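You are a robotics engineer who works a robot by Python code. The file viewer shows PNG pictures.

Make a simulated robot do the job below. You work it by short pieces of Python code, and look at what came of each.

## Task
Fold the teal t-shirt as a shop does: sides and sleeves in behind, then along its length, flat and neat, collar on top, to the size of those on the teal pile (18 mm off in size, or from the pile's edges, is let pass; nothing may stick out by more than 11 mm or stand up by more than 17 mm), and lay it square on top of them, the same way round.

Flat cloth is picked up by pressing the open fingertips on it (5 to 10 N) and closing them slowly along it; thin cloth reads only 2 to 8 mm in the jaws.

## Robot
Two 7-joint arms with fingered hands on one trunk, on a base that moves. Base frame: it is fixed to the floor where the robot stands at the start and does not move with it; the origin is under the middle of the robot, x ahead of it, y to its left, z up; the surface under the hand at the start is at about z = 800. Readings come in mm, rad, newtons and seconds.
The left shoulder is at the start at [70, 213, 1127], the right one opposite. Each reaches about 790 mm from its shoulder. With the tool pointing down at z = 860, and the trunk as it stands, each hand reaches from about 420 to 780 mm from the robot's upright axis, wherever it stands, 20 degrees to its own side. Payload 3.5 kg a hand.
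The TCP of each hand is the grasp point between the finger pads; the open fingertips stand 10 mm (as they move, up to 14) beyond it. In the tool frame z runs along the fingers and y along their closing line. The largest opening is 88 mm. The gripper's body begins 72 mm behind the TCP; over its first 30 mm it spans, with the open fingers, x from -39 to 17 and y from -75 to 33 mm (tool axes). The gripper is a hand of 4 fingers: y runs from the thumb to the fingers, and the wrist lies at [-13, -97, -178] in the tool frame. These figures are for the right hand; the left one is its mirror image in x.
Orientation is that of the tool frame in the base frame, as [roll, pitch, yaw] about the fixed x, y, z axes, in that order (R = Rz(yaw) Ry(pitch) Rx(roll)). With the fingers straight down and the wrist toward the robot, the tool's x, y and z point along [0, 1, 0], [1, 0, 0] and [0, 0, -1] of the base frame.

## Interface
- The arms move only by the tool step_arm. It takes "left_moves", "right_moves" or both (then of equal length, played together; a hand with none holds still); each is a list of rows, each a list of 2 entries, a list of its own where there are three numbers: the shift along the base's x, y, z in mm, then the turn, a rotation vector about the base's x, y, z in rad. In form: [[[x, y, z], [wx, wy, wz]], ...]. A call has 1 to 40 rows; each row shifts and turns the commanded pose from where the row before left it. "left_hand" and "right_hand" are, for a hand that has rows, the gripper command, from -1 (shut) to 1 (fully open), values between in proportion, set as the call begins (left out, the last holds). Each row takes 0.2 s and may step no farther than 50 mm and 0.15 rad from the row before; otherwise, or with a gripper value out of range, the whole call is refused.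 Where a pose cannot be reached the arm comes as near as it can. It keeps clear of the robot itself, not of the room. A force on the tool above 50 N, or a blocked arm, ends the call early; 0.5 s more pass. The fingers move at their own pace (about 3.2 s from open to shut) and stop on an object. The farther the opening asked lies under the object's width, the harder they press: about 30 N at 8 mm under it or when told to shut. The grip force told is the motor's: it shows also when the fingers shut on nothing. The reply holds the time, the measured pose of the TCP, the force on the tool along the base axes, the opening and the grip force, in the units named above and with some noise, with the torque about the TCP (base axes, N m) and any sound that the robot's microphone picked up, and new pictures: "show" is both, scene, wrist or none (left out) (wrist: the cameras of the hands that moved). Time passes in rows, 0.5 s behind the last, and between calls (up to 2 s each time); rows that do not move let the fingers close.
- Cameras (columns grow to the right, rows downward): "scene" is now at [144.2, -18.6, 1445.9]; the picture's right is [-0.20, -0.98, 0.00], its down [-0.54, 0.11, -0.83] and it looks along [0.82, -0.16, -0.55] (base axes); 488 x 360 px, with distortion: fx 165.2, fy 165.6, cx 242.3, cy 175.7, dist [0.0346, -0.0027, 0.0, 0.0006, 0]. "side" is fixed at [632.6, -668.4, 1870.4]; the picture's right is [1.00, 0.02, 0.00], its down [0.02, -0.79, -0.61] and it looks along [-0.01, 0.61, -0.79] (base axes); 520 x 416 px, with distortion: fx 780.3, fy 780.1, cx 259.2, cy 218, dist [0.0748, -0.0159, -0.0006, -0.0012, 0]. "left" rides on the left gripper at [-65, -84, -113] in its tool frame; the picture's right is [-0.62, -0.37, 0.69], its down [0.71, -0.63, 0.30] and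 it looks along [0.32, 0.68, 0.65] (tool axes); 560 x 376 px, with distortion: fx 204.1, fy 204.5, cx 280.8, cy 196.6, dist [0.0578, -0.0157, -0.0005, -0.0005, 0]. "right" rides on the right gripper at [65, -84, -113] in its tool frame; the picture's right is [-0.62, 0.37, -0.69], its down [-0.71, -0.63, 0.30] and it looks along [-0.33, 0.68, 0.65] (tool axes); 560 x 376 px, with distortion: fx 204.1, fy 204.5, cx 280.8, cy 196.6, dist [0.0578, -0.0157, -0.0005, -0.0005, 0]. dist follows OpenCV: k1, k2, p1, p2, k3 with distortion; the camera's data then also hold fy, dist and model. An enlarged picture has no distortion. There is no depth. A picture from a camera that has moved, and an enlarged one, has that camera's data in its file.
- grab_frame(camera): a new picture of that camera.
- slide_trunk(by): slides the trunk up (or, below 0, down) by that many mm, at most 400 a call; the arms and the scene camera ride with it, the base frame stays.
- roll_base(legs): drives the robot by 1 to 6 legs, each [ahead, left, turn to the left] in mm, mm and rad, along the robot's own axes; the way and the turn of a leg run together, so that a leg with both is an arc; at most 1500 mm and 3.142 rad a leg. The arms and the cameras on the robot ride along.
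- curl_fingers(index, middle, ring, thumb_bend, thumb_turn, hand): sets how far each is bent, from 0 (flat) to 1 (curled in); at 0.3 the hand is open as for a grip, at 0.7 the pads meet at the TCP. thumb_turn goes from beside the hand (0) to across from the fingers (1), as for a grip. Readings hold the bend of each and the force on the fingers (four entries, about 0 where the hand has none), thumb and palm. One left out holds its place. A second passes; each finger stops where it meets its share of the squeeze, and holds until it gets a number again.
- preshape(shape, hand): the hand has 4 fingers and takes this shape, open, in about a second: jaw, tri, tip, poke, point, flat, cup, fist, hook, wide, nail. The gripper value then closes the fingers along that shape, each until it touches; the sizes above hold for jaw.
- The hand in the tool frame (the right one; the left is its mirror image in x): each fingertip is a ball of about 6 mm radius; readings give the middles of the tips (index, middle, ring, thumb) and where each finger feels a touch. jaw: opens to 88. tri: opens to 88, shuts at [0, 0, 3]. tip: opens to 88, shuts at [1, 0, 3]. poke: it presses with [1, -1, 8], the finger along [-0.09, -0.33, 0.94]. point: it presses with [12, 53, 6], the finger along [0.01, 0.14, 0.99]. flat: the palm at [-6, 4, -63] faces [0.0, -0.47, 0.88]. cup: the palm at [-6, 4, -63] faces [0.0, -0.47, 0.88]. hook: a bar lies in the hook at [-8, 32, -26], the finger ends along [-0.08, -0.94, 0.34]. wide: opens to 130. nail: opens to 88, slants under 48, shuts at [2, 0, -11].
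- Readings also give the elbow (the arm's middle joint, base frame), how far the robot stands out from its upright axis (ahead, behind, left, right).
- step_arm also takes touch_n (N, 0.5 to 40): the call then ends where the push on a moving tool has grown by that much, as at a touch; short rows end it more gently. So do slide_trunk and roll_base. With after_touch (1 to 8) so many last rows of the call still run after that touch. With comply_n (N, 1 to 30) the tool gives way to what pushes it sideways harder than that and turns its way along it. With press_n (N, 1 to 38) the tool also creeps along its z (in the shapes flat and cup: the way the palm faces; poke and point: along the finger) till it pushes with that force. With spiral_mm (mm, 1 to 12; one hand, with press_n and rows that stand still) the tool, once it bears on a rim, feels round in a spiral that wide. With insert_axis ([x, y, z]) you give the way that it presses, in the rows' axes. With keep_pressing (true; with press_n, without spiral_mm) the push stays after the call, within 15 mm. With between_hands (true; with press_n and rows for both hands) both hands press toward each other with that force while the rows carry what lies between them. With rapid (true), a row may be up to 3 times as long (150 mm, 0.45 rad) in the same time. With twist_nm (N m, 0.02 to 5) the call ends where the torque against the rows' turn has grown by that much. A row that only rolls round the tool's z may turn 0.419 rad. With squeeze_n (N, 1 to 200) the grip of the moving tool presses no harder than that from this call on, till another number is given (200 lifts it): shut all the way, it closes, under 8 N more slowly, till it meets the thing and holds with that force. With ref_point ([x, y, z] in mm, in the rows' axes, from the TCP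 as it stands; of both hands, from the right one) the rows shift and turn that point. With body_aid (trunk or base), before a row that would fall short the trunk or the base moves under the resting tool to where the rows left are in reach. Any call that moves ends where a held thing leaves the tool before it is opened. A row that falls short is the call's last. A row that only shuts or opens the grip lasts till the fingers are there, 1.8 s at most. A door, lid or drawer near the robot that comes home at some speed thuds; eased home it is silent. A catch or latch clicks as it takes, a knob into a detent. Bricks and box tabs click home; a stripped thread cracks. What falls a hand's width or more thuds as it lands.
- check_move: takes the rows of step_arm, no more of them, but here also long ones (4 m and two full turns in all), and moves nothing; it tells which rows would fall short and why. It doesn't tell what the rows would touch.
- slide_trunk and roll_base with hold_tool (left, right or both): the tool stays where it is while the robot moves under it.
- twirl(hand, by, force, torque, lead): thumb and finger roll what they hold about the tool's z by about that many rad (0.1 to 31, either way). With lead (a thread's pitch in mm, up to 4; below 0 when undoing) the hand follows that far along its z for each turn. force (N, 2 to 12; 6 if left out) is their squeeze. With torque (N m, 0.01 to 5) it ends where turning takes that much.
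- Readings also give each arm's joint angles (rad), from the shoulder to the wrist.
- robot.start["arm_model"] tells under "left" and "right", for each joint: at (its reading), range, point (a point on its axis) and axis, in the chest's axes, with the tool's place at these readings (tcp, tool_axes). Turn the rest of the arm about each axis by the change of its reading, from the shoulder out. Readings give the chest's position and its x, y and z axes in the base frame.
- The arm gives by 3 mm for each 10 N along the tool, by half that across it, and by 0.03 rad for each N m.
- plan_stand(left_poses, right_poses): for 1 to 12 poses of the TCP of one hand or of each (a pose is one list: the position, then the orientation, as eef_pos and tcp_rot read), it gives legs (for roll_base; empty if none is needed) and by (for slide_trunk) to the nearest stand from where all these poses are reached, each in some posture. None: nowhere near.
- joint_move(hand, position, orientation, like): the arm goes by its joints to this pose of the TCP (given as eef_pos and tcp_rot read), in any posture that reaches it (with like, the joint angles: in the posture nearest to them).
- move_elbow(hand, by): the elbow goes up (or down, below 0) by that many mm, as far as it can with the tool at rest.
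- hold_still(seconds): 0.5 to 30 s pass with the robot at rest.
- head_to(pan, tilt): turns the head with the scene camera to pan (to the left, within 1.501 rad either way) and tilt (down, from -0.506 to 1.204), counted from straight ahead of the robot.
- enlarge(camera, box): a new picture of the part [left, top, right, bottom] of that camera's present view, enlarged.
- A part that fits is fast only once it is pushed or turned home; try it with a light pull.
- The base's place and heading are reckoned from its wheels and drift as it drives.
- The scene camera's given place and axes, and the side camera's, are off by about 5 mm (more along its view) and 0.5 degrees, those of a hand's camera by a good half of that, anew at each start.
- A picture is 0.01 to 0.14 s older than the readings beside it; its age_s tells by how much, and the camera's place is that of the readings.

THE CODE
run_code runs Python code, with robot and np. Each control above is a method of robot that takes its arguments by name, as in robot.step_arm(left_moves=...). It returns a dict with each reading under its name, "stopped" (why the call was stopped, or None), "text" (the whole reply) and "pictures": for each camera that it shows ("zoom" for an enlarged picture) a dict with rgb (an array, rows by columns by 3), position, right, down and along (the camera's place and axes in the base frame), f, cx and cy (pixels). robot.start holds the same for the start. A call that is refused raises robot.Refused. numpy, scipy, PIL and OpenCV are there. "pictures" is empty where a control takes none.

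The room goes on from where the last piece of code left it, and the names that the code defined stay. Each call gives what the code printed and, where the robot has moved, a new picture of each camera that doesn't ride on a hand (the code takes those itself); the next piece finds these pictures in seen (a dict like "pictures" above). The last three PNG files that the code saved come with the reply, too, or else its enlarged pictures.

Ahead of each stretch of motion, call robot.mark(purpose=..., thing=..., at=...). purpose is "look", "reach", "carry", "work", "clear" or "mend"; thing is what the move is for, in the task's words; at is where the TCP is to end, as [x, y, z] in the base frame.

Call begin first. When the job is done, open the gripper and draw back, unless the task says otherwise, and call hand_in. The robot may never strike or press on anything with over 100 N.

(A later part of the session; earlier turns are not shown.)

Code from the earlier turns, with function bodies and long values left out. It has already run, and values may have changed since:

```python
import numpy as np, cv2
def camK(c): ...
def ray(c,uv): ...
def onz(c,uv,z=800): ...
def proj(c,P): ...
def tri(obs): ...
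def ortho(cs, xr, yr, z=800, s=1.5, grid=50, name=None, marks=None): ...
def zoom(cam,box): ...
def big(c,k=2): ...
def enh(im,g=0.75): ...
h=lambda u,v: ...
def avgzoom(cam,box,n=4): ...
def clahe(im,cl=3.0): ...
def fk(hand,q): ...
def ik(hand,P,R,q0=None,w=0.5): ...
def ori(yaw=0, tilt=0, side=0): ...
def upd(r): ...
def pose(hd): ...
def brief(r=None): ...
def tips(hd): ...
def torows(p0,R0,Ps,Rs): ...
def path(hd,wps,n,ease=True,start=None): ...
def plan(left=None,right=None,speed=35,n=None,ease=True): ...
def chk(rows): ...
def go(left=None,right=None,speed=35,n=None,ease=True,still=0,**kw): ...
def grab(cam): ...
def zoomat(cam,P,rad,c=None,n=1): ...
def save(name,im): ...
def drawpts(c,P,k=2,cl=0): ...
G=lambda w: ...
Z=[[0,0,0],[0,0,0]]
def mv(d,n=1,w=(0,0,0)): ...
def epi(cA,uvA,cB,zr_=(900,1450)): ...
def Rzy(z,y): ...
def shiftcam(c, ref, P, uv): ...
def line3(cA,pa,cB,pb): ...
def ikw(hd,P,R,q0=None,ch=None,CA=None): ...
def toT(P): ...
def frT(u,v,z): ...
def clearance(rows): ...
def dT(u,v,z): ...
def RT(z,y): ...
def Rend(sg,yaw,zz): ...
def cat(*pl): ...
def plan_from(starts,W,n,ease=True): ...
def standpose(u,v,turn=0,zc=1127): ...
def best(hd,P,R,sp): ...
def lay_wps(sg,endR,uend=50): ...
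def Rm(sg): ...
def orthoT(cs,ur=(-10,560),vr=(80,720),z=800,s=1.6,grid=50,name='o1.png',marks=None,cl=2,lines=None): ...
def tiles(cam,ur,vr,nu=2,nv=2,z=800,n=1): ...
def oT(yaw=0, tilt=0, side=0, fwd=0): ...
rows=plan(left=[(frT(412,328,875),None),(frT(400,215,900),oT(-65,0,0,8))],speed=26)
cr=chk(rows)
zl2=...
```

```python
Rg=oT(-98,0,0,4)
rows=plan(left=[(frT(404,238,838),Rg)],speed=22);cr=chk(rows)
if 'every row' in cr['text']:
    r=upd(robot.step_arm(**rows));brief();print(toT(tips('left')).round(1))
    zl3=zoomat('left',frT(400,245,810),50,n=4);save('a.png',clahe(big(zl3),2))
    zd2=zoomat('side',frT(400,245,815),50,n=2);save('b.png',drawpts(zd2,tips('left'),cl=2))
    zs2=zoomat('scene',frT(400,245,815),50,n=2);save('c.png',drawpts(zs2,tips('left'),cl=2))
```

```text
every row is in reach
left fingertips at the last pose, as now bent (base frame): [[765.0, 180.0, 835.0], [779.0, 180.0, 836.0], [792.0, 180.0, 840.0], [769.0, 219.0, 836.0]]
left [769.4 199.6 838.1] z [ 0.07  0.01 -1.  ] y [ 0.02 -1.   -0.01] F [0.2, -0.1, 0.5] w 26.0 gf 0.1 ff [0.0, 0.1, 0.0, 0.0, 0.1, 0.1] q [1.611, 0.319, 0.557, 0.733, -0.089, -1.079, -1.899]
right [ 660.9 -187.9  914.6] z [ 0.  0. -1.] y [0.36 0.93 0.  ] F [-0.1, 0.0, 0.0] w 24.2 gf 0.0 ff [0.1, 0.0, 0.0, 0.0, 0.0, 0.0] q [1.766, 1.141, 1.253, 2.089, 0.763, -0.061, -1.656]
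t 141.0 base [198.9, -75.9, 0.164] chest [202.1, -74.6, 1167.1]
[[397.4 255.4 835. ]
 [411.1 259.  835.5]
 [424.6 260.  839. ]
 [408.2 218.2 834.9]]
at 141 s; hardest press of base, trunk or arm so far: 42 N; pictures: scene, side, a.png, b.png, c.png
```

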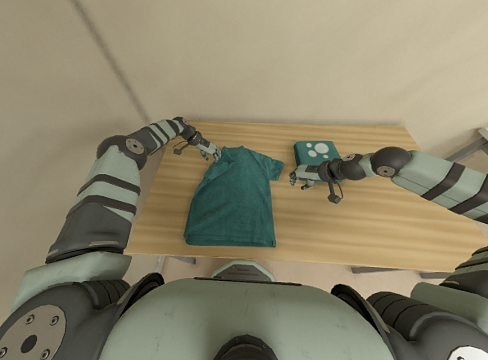

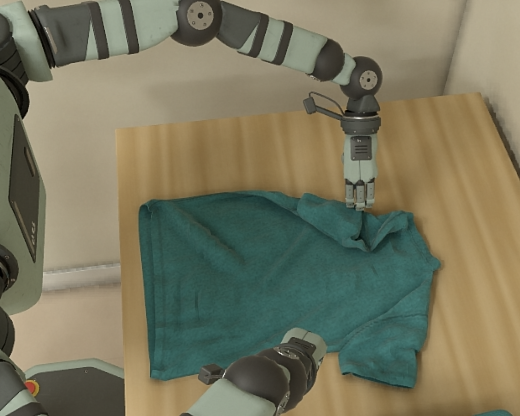

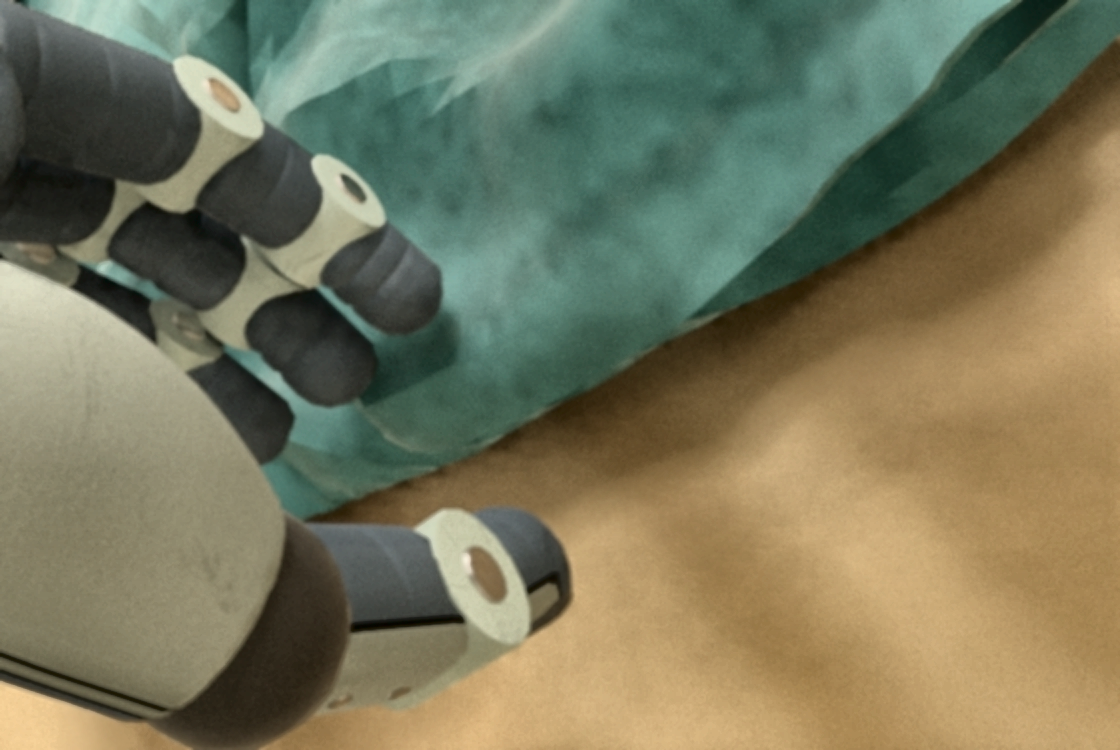

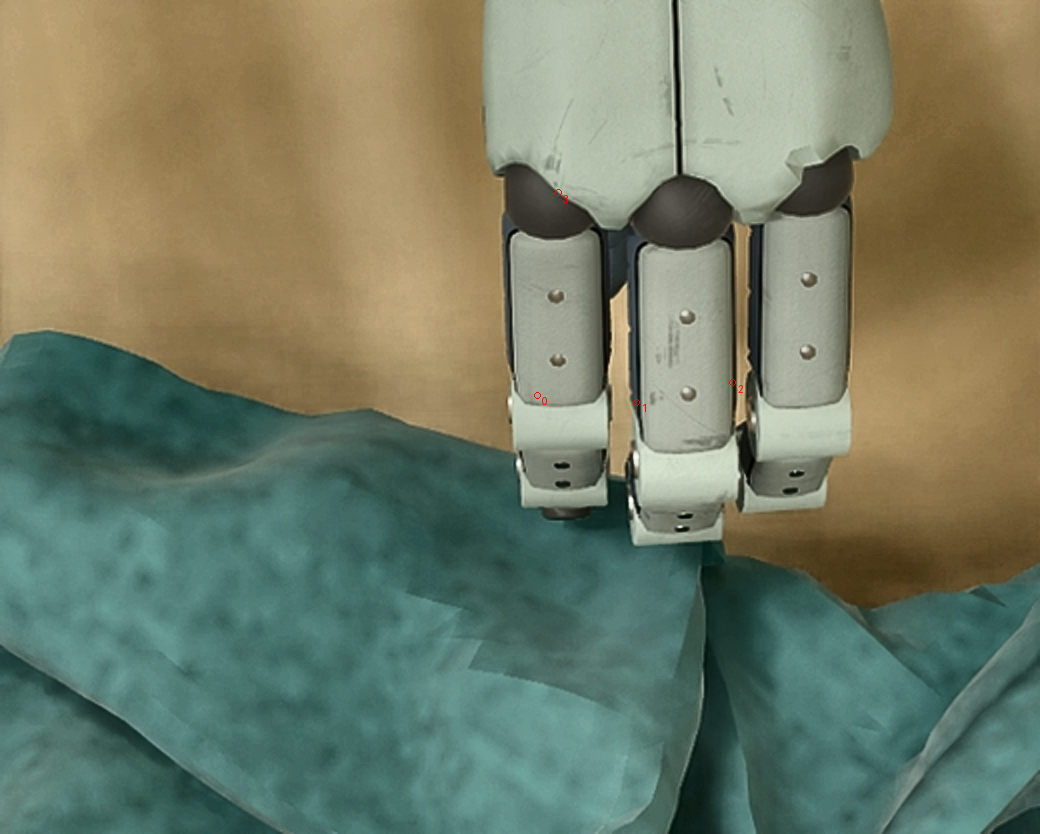

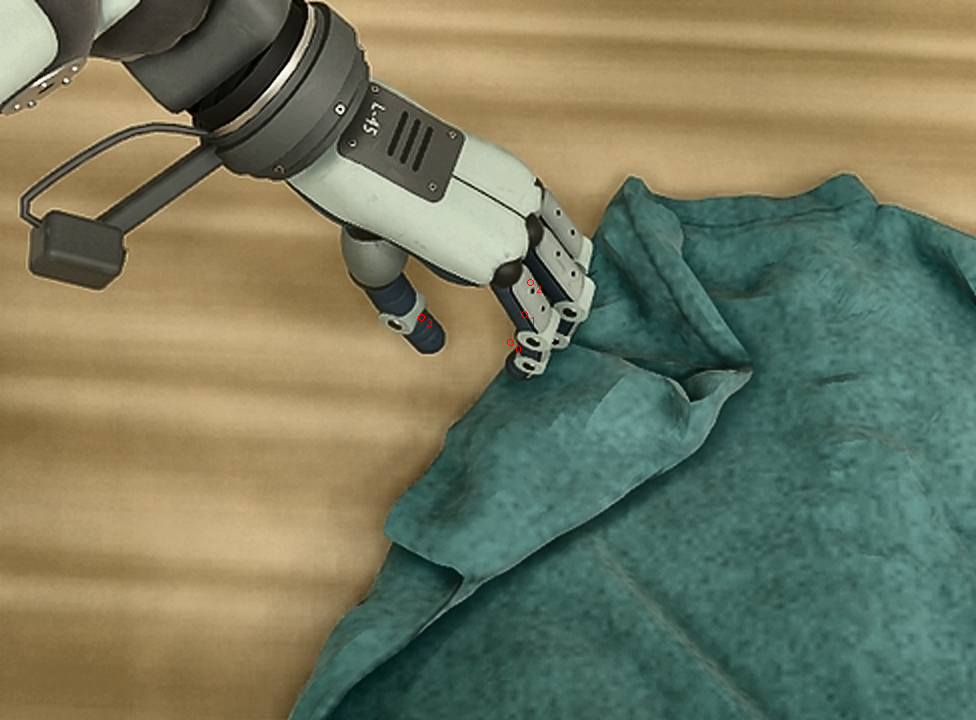

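```python
def curve3(cA,pa,cB,pb,zr_=(795,850)):
    pb=np.array(pb,float);t=np.linspace(0,len(pb)-1,200);pbi=np.c_[np.interp(t,range(len(pb)),pb[:,0]),np.interp(t,range(len(pb)),pb[:,1])]
    pbi=(pbi-.5)/2;out=[]
    for a in pa:
        zs=np.linspace(*zr_,221);P=np.array([onz(cA,h(*a),z) for z in zs]);uv=proj(cB,P)
        d=np.linalg.norm(uv[:,None]-pbi[None],axis=2).min(1);i=d.argmin();out.append(np.r_[toT(P[i]),d[i]])
    return np.array(out).round(1)
zs2s,d=shiftcam(zs2,zs2,tips('left')[[0,3]],[h(521,364),h(430,340)]);print(d)
eL3=[(1010,0),(930,90),(850,160),(800,230),(700,315)]
print('sleeve end, left/left');print(curve3(zl3,eL3,zl2,[(905,440),(830,437),(700,447),(590,458),(480,453)]))
print('sleeve end, left/scene');print(curve3(zl3,eL3,zs2s,[(388,537),(385,520),(402,492),(443,447),(447,430),(500,370)]))
print('corner',toT(tri([(zl2,h(905,440)),(zs2s,h(390,538))])[0]),tri([(zl2,h(905,440)),(zs2s,h(390,538))])[1])
print('armpit',toT(tri([(zl2,h(922,226)),(zs2s,h(464,571))])[0]))
print('lower fold');print(curve3(zl3,[(1120,38),(990,160),(850,250),(720,315)],zl2,[(1100,440),(900,462),(780,470),(600,462)]))
print('at z=808',toT(onz(zl3,[h(1120,38),h(990,160),h(850,250),h(720,315),h(560,405),h(440,467)],808)).round())
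```

```text
[5.65991296 4.64464734 5.81992182]
sleeve end, left/left
[[3.330e+02 2.148e+02 8.302e+02 3.000e-01]
 [3.436e+02 2.188e+02 8.252e+02 2.000e-01]
 [3.538e+02 2.217e+02 8.245e+02 2.000e-01]
 [3.638e+02 2.257e+02 8.178e+02 5.000e-01]
 [3.789e+02 2.295e+02 8.178e+02 1.000e-01]]
sleeve end, left/scene
[[3.328e+02 2.157e+02 8.288e+02 2.000e-01]
 [3.436e+02 2.183e+02 8.260e+02 3.000e-01]
 [3.539e+02 2.223e+02 8.235e+02 3.000e-01]
 [3.636e+02 2.249e+02 8.190e+02 3.000e-01]
 [3.785e+02 2.287e+02 8.190e+02 1.000e-01]]
corner [326.07980491 213.86388389 817.9       ] [1.1, 1.1]
armpit [310.42948049 245.18284533 821.4       ]
lower fold
[[3.297e+02 2.125e+02 8.135e+02 3.000e-01]
 [3.464e+02 2.177e+02 8.090e+02 1.000e-01]
 [3.632e+02 2.237e+02 8.100e+02 2.000e-01]
 [3.778e+02 2.286e+02 8.158e+02 2.000e-01]]
at z=808 [[329. 215. 808.]
 [346. 218. 808.]
 [363. 225. 808.]
 [380. 234. 808.]
 [404. 245. 808.]
 [425. 256. 808.]]
at 141 s; hardest press of base, trunk or arm so far: 42 N; pictures: none, as the robot has not moved
```

```python
Rg=oT(-98,22,0,5)
rows=plan(left=[(frT(365,215,840),Rg),(frT(351,218,826),Rg),(frT(350,228,825),Rg)],speed=12);cr=chk(rows)
if 'every row' in cr['text']:
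    r=upd(robot.step_arm(**rows));brief();print(toT(tips('left')).round(1))
    zl3=zoomat('left',pose('left')[0],45,n=4);save('a.png',clahe(big(zl3),2))
    zs2=zoomat('scene',pose('left')[0],50,n=2);save('c.png',clahe(big(zs2),2))
```

```text
every row is in reach
left fingertips at the last pose, as now bent (base frame): [[708.0, 181.0, 829.0], [722.0, 181.0, 831.0], [736.0, 182.0, 835.0], [714.0, 218.0, 815.0]]
left [713.  200.6 824.5] z [ 0.09 -0.36 -0.93] y [-0.01 -0.93  0.36] F [0.3, -0.8, 0.5] w 26.0 gf 0.0 ff [0.0, 0.0, 0.0, 0.1, 0.0, 0.1] q [1.433, 0.572, 0.817, 0.831, -0.286, -1.21, -1.953]
right [ 661.  -187.7  914.5] z [ 0.  0. -1.] y [0.36 0.93 0.  ] F [-0.1, -0.2, 0.1] w 24.2 gf 0.1 ff [0.0, 0.0, 0.0, 0.0, 0.1, 0.1] q [1.766, 1.141, 1.253, 2.087, 0.763, -0.061, -1.656]
t 143.5 base [198.9, -75.9, 0.164] chest [201.9, -74.4, 1167.1]
[[341.4 245.  828.5]
 [354.8 248.7 829.9]
 [368.6 249.  833.1]
 [353.1 210.9 814.4]]
at 144 s; hardest press of base, trunk or arm so far: 42 N; pictures: scene, side, a.png, c.png
```

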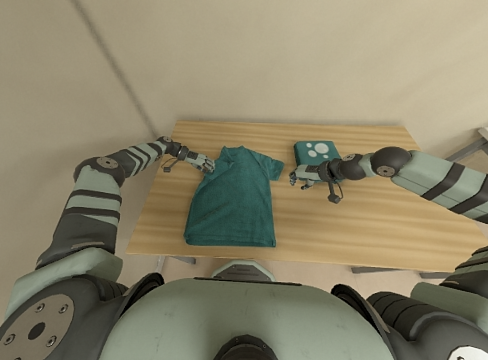

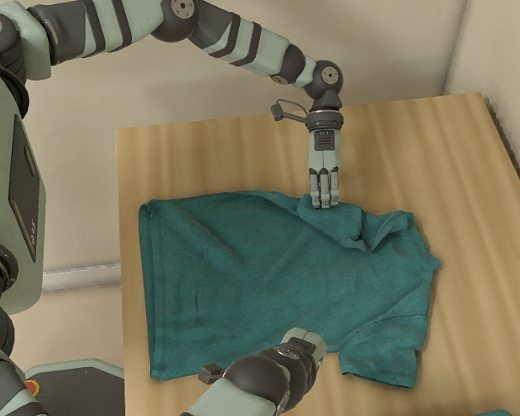

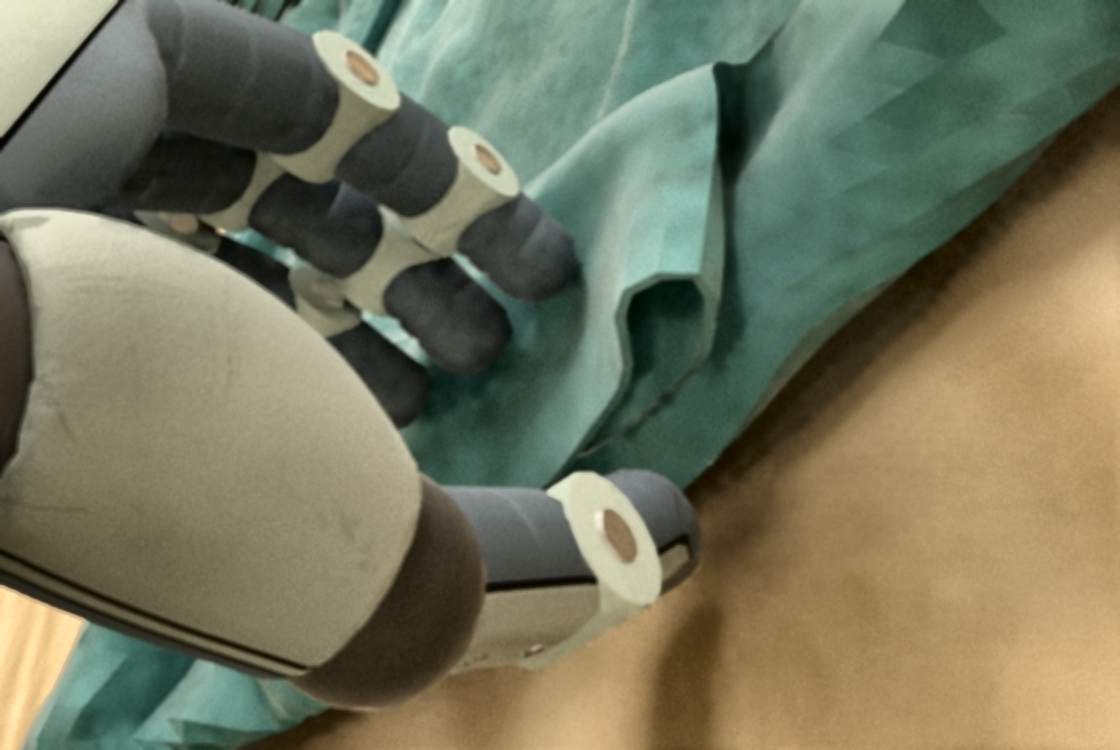

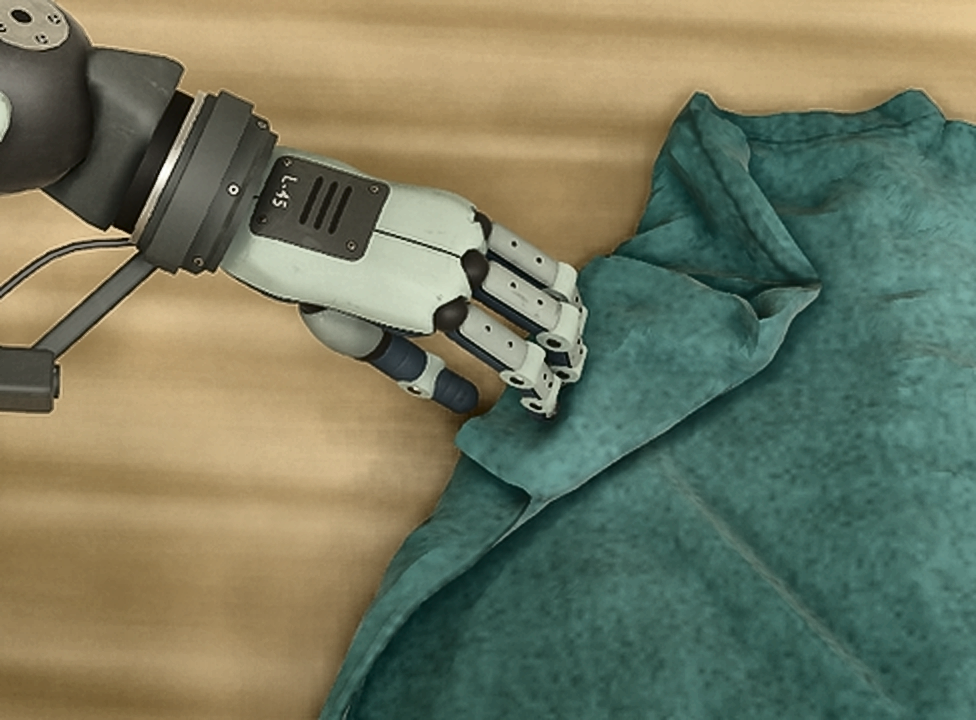

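```python
r=upd(robot.step_arm(left_moves=mv(dT(0,4,-1.5),3)+[Z]*3,left_hand=-1));brief()
robot.mark(purpose='work',thing='teal t-shirt (spread the left sleeve)',at=list(map(float,frT(355,112,822))))
r=upd(robot.step_arm(left_moves=mv(dT(2,-10,14),2)+mv(dT(3,-25,4),2)));brief()
zl3=zoomat('left',pose('left')[0],60,n=4);save('a.png',clahe(big(zl3),2))
zs2=zoomat('scene',pose('left')[0],80,n=2);save('c.png',clahe(big(zs2),2))
```

```text
left [713.4 196.5 823.9] z [ 0.09 -0.36 -0.93] y [-0.02 -0.93  0.36] F [0.5, -0.6, 0.6] w 0.0 gf 5.3 ff [0.0, 0.1, 0.0, 0.0, 0.0, 0.1] q [1.435, 0.567, 0.815, 0.838, -0.288, -1.199, -1.951]
right [ 660.8 -187.6  914.6] z [ 0.  0. -1.] y [0.36 0.93 0.  ] F [-0.1, 0.0, 0.1] w 24.2 gf 0.0 ff [0.1, 0.0, 0.0, 0.1, 0.1, 0.1] q [1.766, 1.141, 1.253, 2.087, 0.763, -0.061, -1.656]
t 145.3 base [198.9, -75.9, 0.164] chest [201.7, -74.3, 1167.1]
left [713.6 230.9 841.4] z [ 0.09 -0.36 -0.93] y [-0.01 -0.93  0.36] F [0.4, -0.8, 0.2] w 0.0 gf 2.6 ff [0.0, 0.1, 0.0, 0.1, 0.1, 0.0] q [1.438, 0.599, 0.836, 0.756, -0.29, -1.311, -1.944]
right [ 660.9 -187.5  914.6] z [ 0.  0. -1.] y [0.36 0.93 0.  ] F [-0.2, -0.1, 0.1] w 24.2 gf 0.2 ff [0.0, 0.1, 0.0, 0.1, 0.0, 0.0] q [1.766, 1.141, 1.253, 2.087, 0.763, -0.061, -1.656]
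t 147.3 base [198.9, -75.9, 0.164] chest [201.8, -74.2, 1167.1]
at 147 s; hardest press of base, trunk or arm so far: 42 N; pictures: scene, side, a.png, c.png
```

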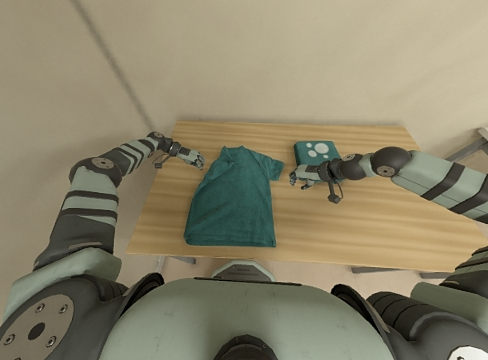

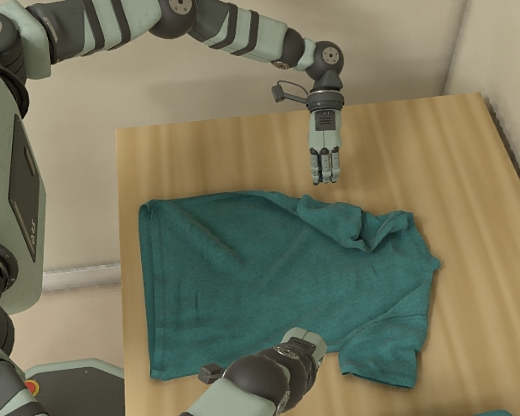

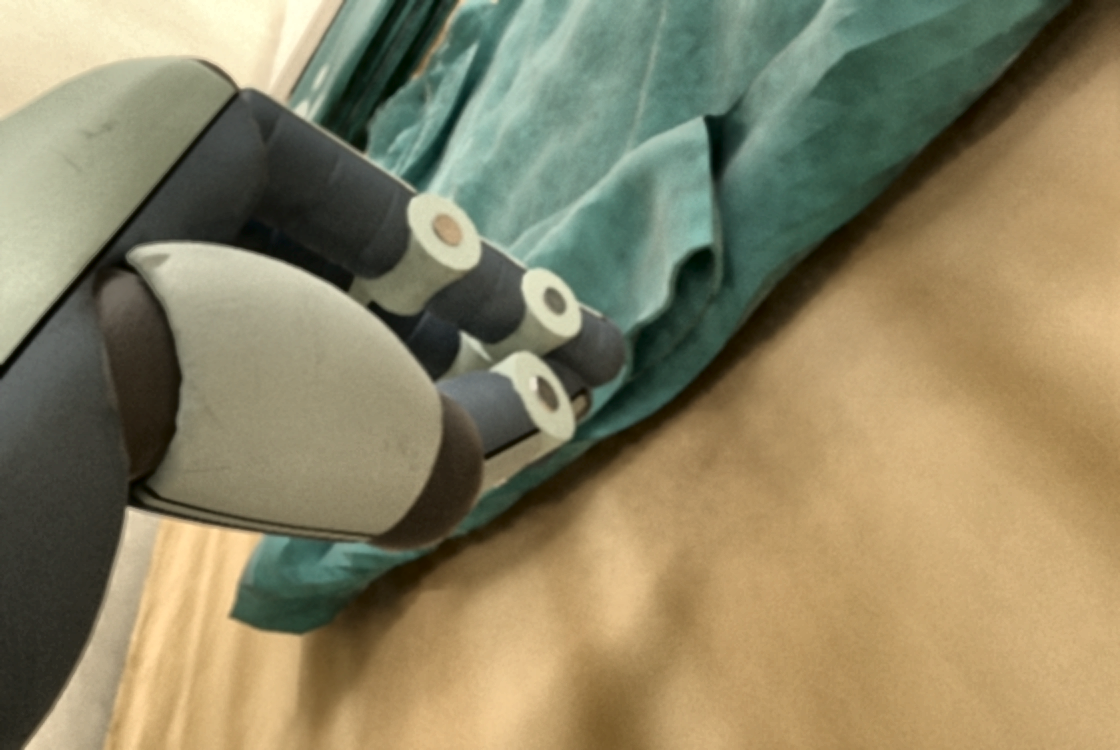

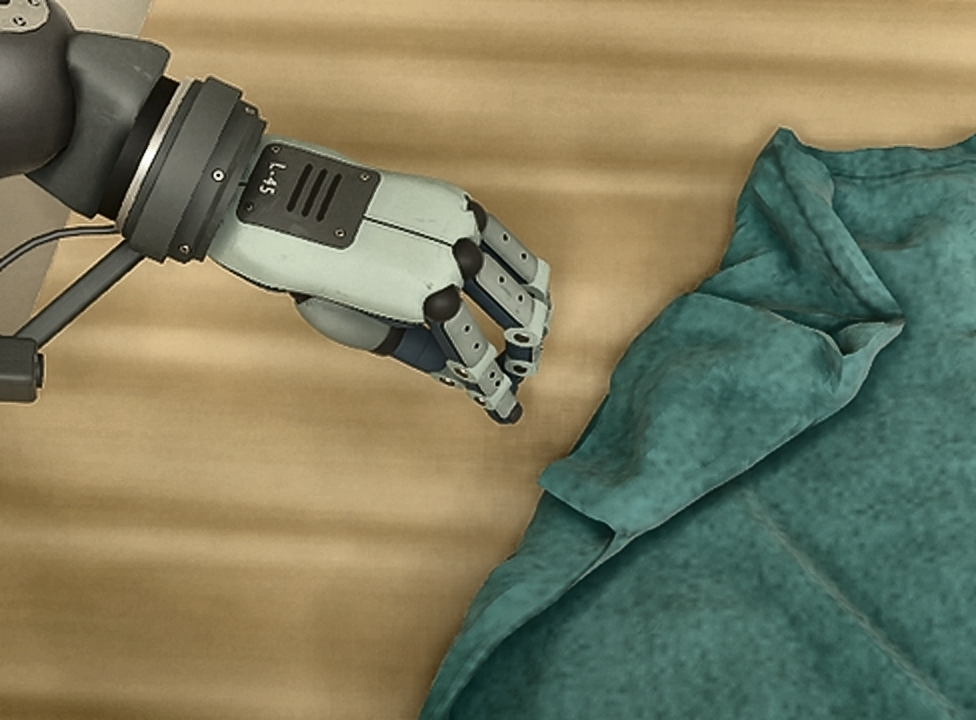

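```python
robot.mark(purpose='mend',thing='teal t-shirt (left sleeve end)',at=list(map(float,frT(347,195,815))))
Rg=oT(-98,0,0,3)
rows=plan(left=[(frT(348,212,846),Rg),(frT(348,224,836),Rg)],speed=16);cr=chk(rows)
if 'every row' in cr['text']:
    r=upd(robot.step_arm(**rows,left_hand=G(28)))
    r=upd(robot.step_arm(left_moves=mv([0,0,-24],8),touch_n=1.5));brief();print(toT(tips('left')).round(1))
    zl3=zoomat('left',pose('left')[0],50,n=4);save('a.png',clahe(big(zl3),2))
    zs2=zoomat('scene',pose('left')[0],50,n=2);save('c.png',clahe(big(zs2),2))
```

```text
every row is in reach
left fingertips at the last pose, as now bent (base frame): [[704.0, 202.0, 833.0], [720.0, 206.0, 835.0], [734.0, 203.0, 838.0], [711.0, 204.0, 837.0]]
STOPPED: stopped in row 8 (left hand): the force on the tool changed by as much as was asked; the commanded pose now lies on the row's line, as far along as the tool got
left [710.9 205.  817.7] z [ 0.05  0.01 -1.  ] y [ 0.02 -1.   -0.01] F [0.1, -0.1, 1.4] w 28.1 gf 0.0 ff [0.1, 0.0, 0.1, 0.0, 0.0, 0.0] q [1.738, 0.45, 0.471, 1.127, -0.087, -0.873, -1.97]
right [ 661.  -187.7  914.4] z [ 0.  0. -1.] y [0.36 0.93 0.  ] F [-0.2, -0.2, 0.2] w 24.2 gf 0.0 ff [0.0, 0.0, 0.1, 0.1, 0.1, 0.0] q [1.766, 1.141, 1.253, 2.087, 0.763, -0.063, -1.655]
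t 152.1 base [198.9, -75.9, 0.164] chest [201.9, -74.5, 1166.6]
[[340.6 243.  814.1]
 [355.4 244.1 814.7]
 [368.5 246.8 818.7]
 [350.8 202.1 814.5]]
at 152 s; hardest press of base, trunk or arm so far: 42 N; pictures: scene, side, a.png, c.png
```

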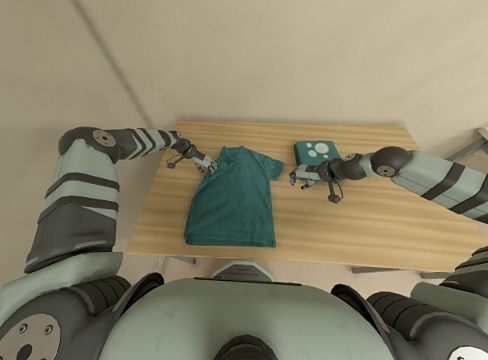

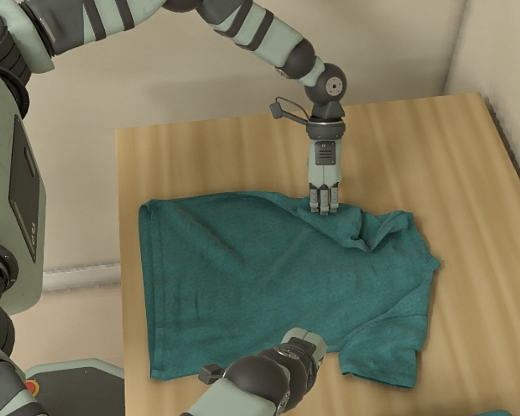

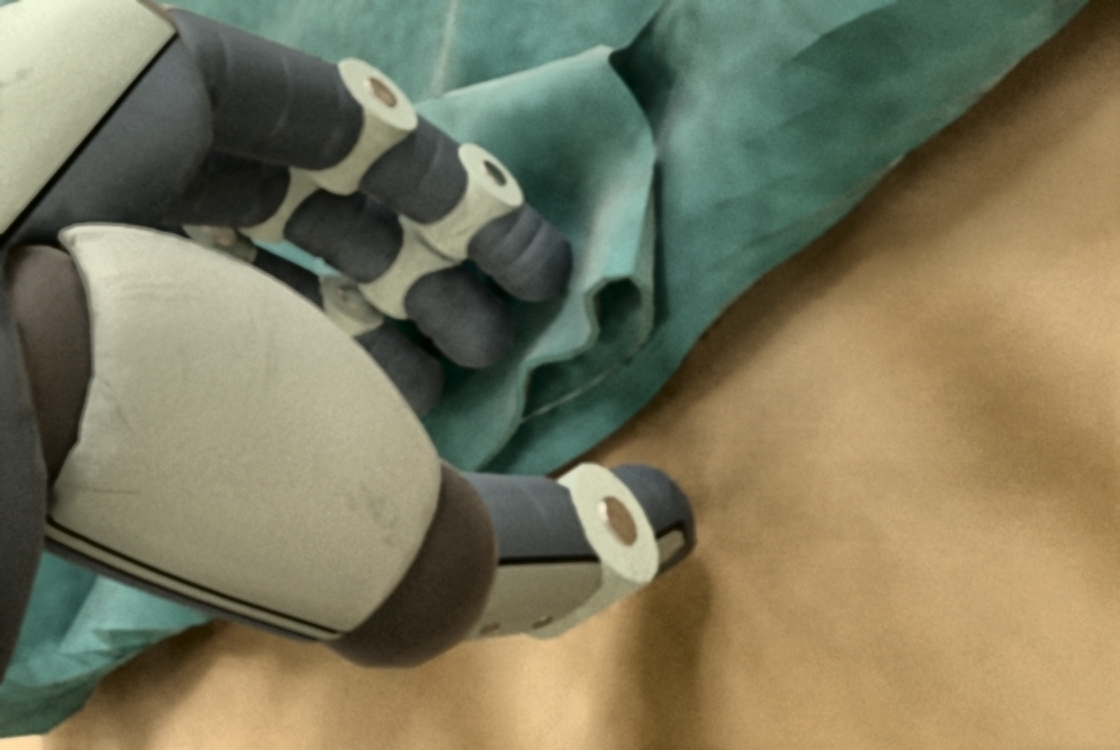

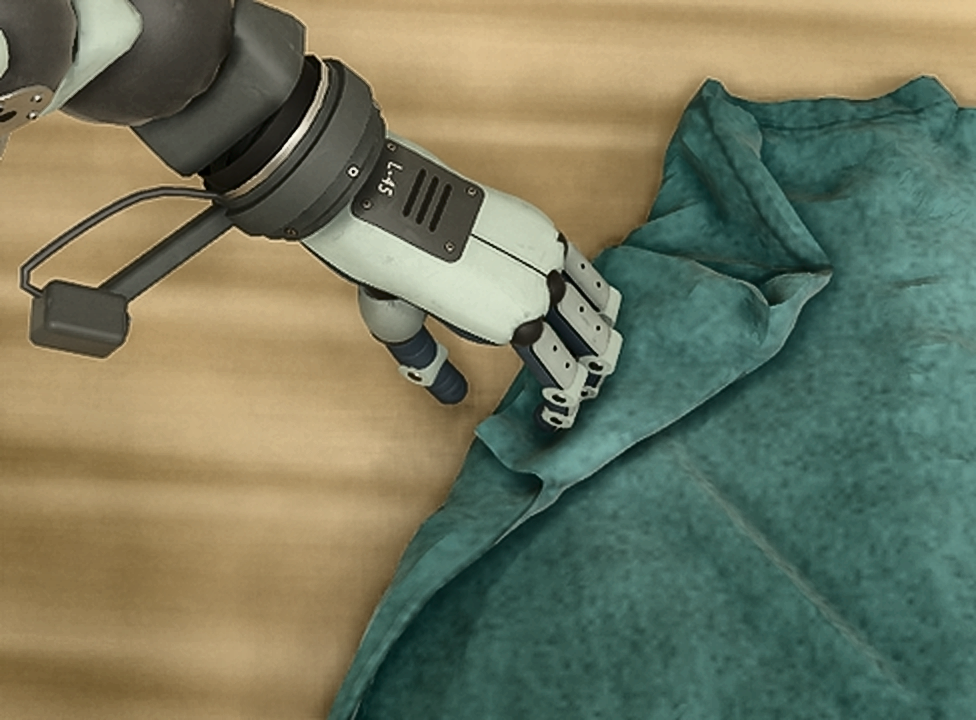

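```python
r=upd(robot.step_arm(left_moves=mv(dT(2,-16,0),4)));brief();print(toT(tips('left')).round(1))
zl3=zoomat('left',pose('left')[0],50,n=4);save('a.png',clahe(big(zl3),2))
zs3=zoomat('scene',pose('left')[0]-dT(2,-16,0),50,n=2);save('c.png',clahe(big(zs3),2))
```

```text
left [709.6 220.9 817.7] z [ 0.05  0.01 -1.  ] y [ 0.02 -1.   -0.01] F [0.3, -0.8, 2.0] w 26.0 gf 0.1 ff [0.0, 0.0, 0.1, 0.0, 0.1, 0.0] q [1.73, 0.469, 0.459, 1.096, -0.099, -0.908, -1.981]
right [ 660.7 -187.8  914.6] z [ 0.  0. -1.] y [0.36 0.93 0.  ] F [-0.2, -0.2, 0.1] w 24.2 gf 0.2 ff [0.0, 0.0, 0.0, 0.0, 0.0, 0.1] q [1.768, 1.141, 1.253, 2.087, 0.763, -0.063, -1.655]
t 153.4 base [198.9, -75.9, 0.164] chest [201.6, -74.5, 1166.6]
[[341.7 226.7 813.5]
 [355.5 228.1 815.4]
 [369.7 230.9 818.7]
 [352.1 186.2 814.5]]
at 154 s; hardest press of base, trunk or arm so far: 42 N; pictures: scene, side, a.png, c.png
```

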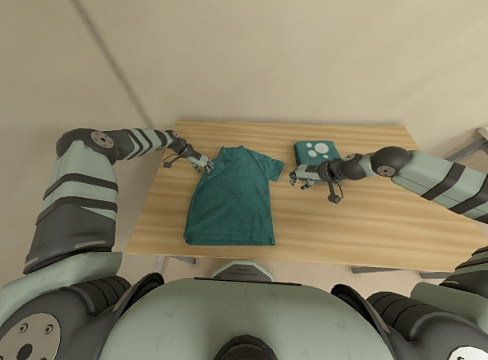

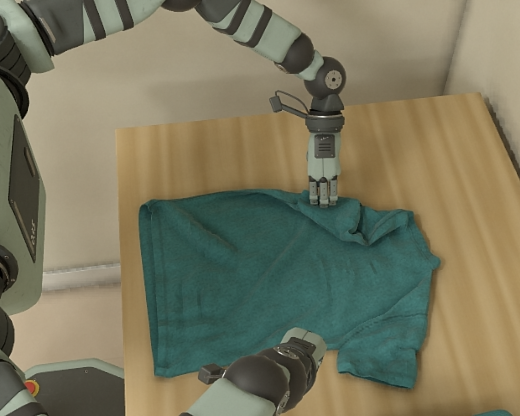

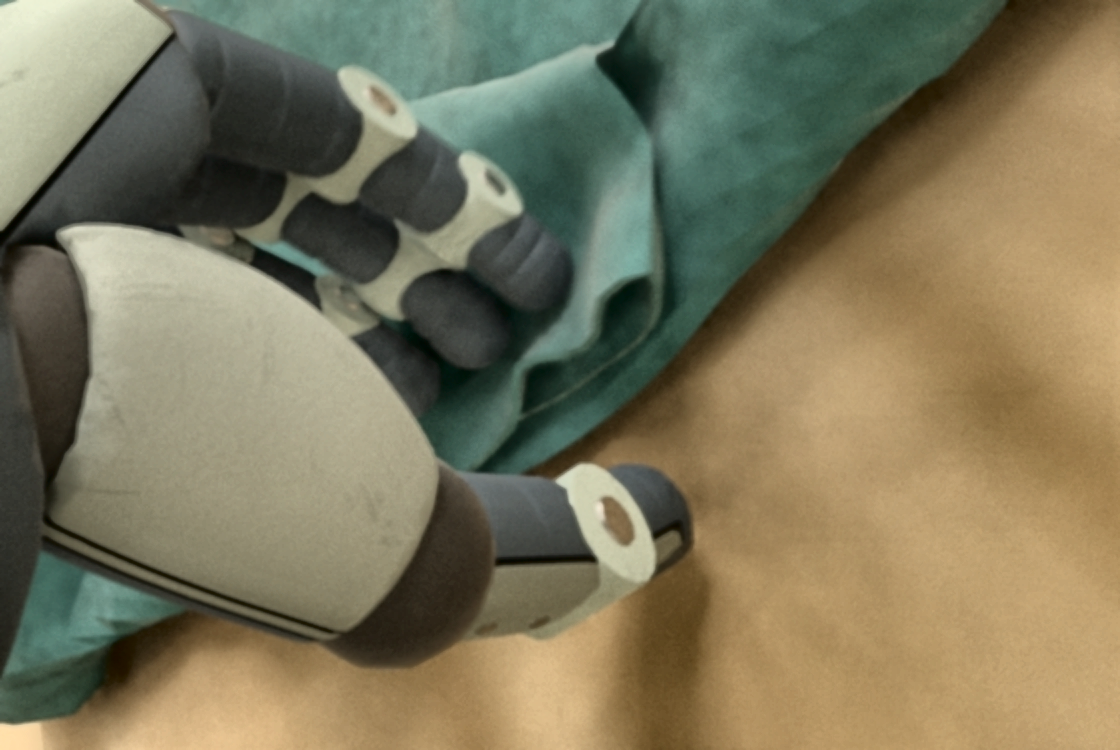

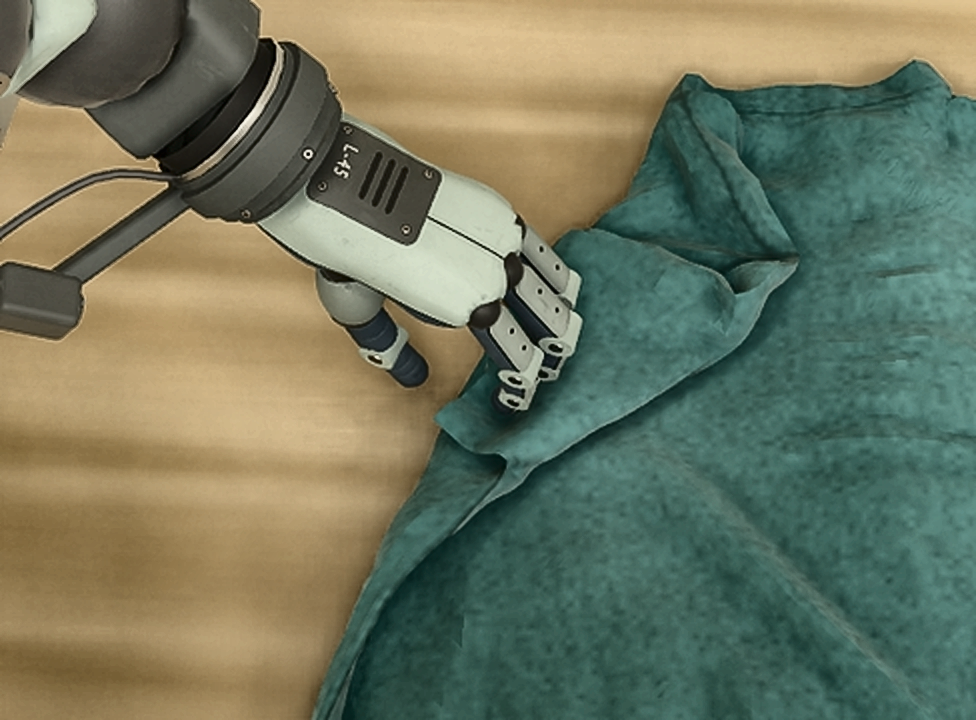

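```python
r=upd(robot.step_arm(left_moves=mv(dT(-1,8,0.5),2)+mv(dT(-1,6,1.5),2)+[Z]*3,left_hand=-1));brief();print(r['left_fingertips'])
r=upd(robot.step_arm(left_moves=mv(dT(0,-3,22),3)));brief()
zl3=zoomat('left',pose('left')[0],60,n=4);save('a.png',clahe(big(zl3),2))
zs2=zoomat('scene',pose('left')[0],80,n=2);save('c.png',clahe(big(zs2),2))
```

```text
left [710.4 206.7 819.5] z [ 0.05  0.01 -1.  ] y [ 0.02 -1.   -0.01] F [0.2, -0.3, 0.8] w 0.0 gf 20.5 ff [0.0, 0.1, 0.0, 0.0, 0.0, 0.0] q [1.744, 0.452, 0.463, 1.131, -0.094, -0.876, -1.965]
right [ 660.8 -187.8  914.6] z [ 0.  0. -1.] y [0.36 0.93 0.  ] F [-0.1, -0.2, 0.1] w 24.2 gf 0.0 ff [0.0, 0.0, 0.0, 0.0, 0.0, 0.0] q [1.768, 1.141, 1.253, 2.087, 0.763, -0.063, -1.655]
t 156.0 base [198.9, -75.9, 0.164] chest [201.8, -74.5, 1166.6]
[[-6.4, 3.9, 4.6], [9.4, -0.8, 3.9], [22.6, -1.0, -0.1], [0.4, -5.1, 4.0]]
left [709.  210.3 841.7] z [ 0.05  0.01 -1.  ] y [ 0.02 -1.   -0.01] F [0.3, -0.3, 0.3] w 0.0 gf 21.6 ff [0.0, 0.0, 0.1, 0.0, 0.0, 0.0] q [1.813, 0.469, 0.445, 1.18, -0.086, -0.888, -1.955]
right [ 660.8 -187.7  914.6] z [ 0.  0. -1.] y [0.36 0.93 0.  ] F [-0.2, -0.2, 0.2] w 24.2 gf 0.0 ff [0.0, 0.0, 0.0, 0.0, 0.1, 0.0] q [1.768, 1.141, 1.253, 2.087, 0.763, -0.063, -1.655]
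t 157.1 base [198.9, -75.9, 0.164] chest [201.7, -74.5, 1166.6]
at 158 s; hardest press of base, trunk or arm so far: 42 N; pictures: scene, side, a.png, c.png
```

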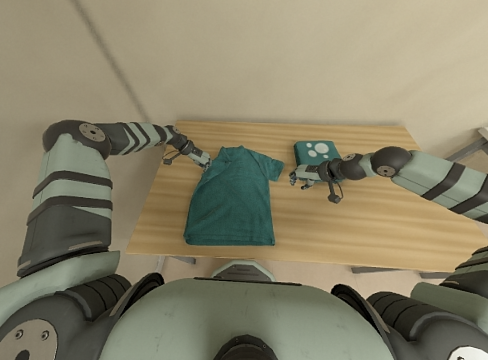

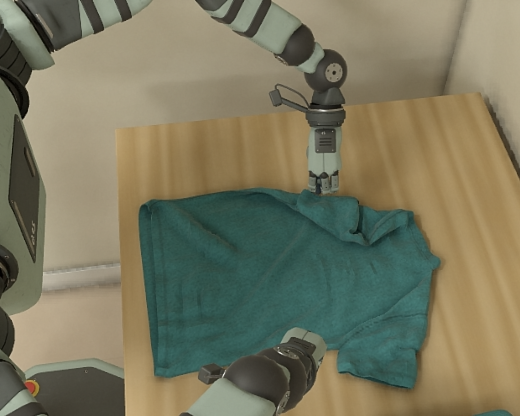

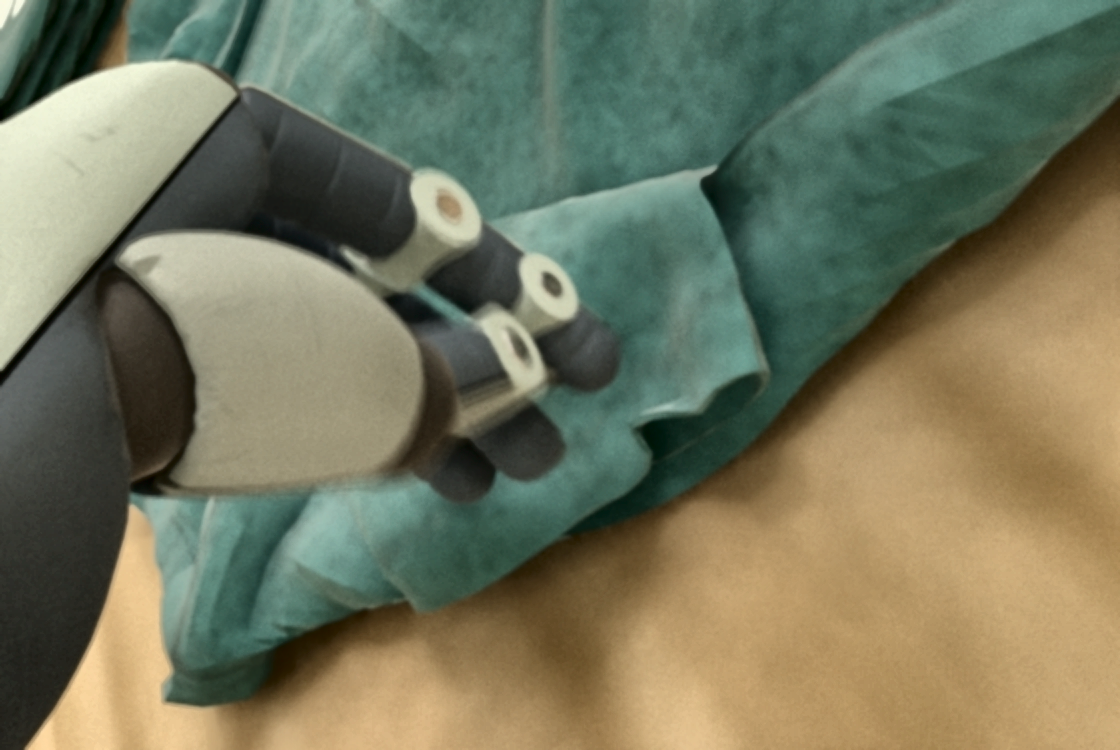

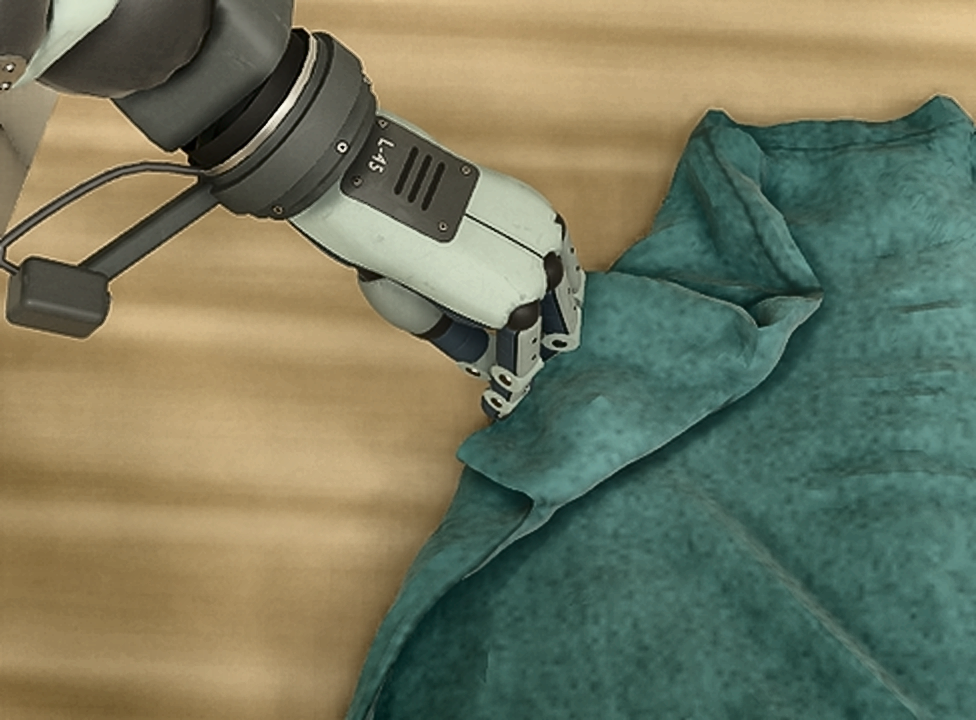

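```python
cL=grab('left')
orthoT([cL,zl3],ur=(300,480),vr=(170,350),z=807,s=4.5,grid=10,name='o1.png',marks=list(toT(tips('left'))))
zd2=zoomat('side',frT(410,245,805),50,n=2)
orthoT([zd2],ur=(300,480),vr=(170,350),z=800,s=4.5,grid=10,name='o2.png')
zl4=zoomat('left',frT(405,240,807),35,n=5);save('a.png',clahe(big(zl4),3))
```

```text
at 158 s; hardest press of base, trunk or arm so far: 42 N; pictures: o1.png, o2.png, a.png
```

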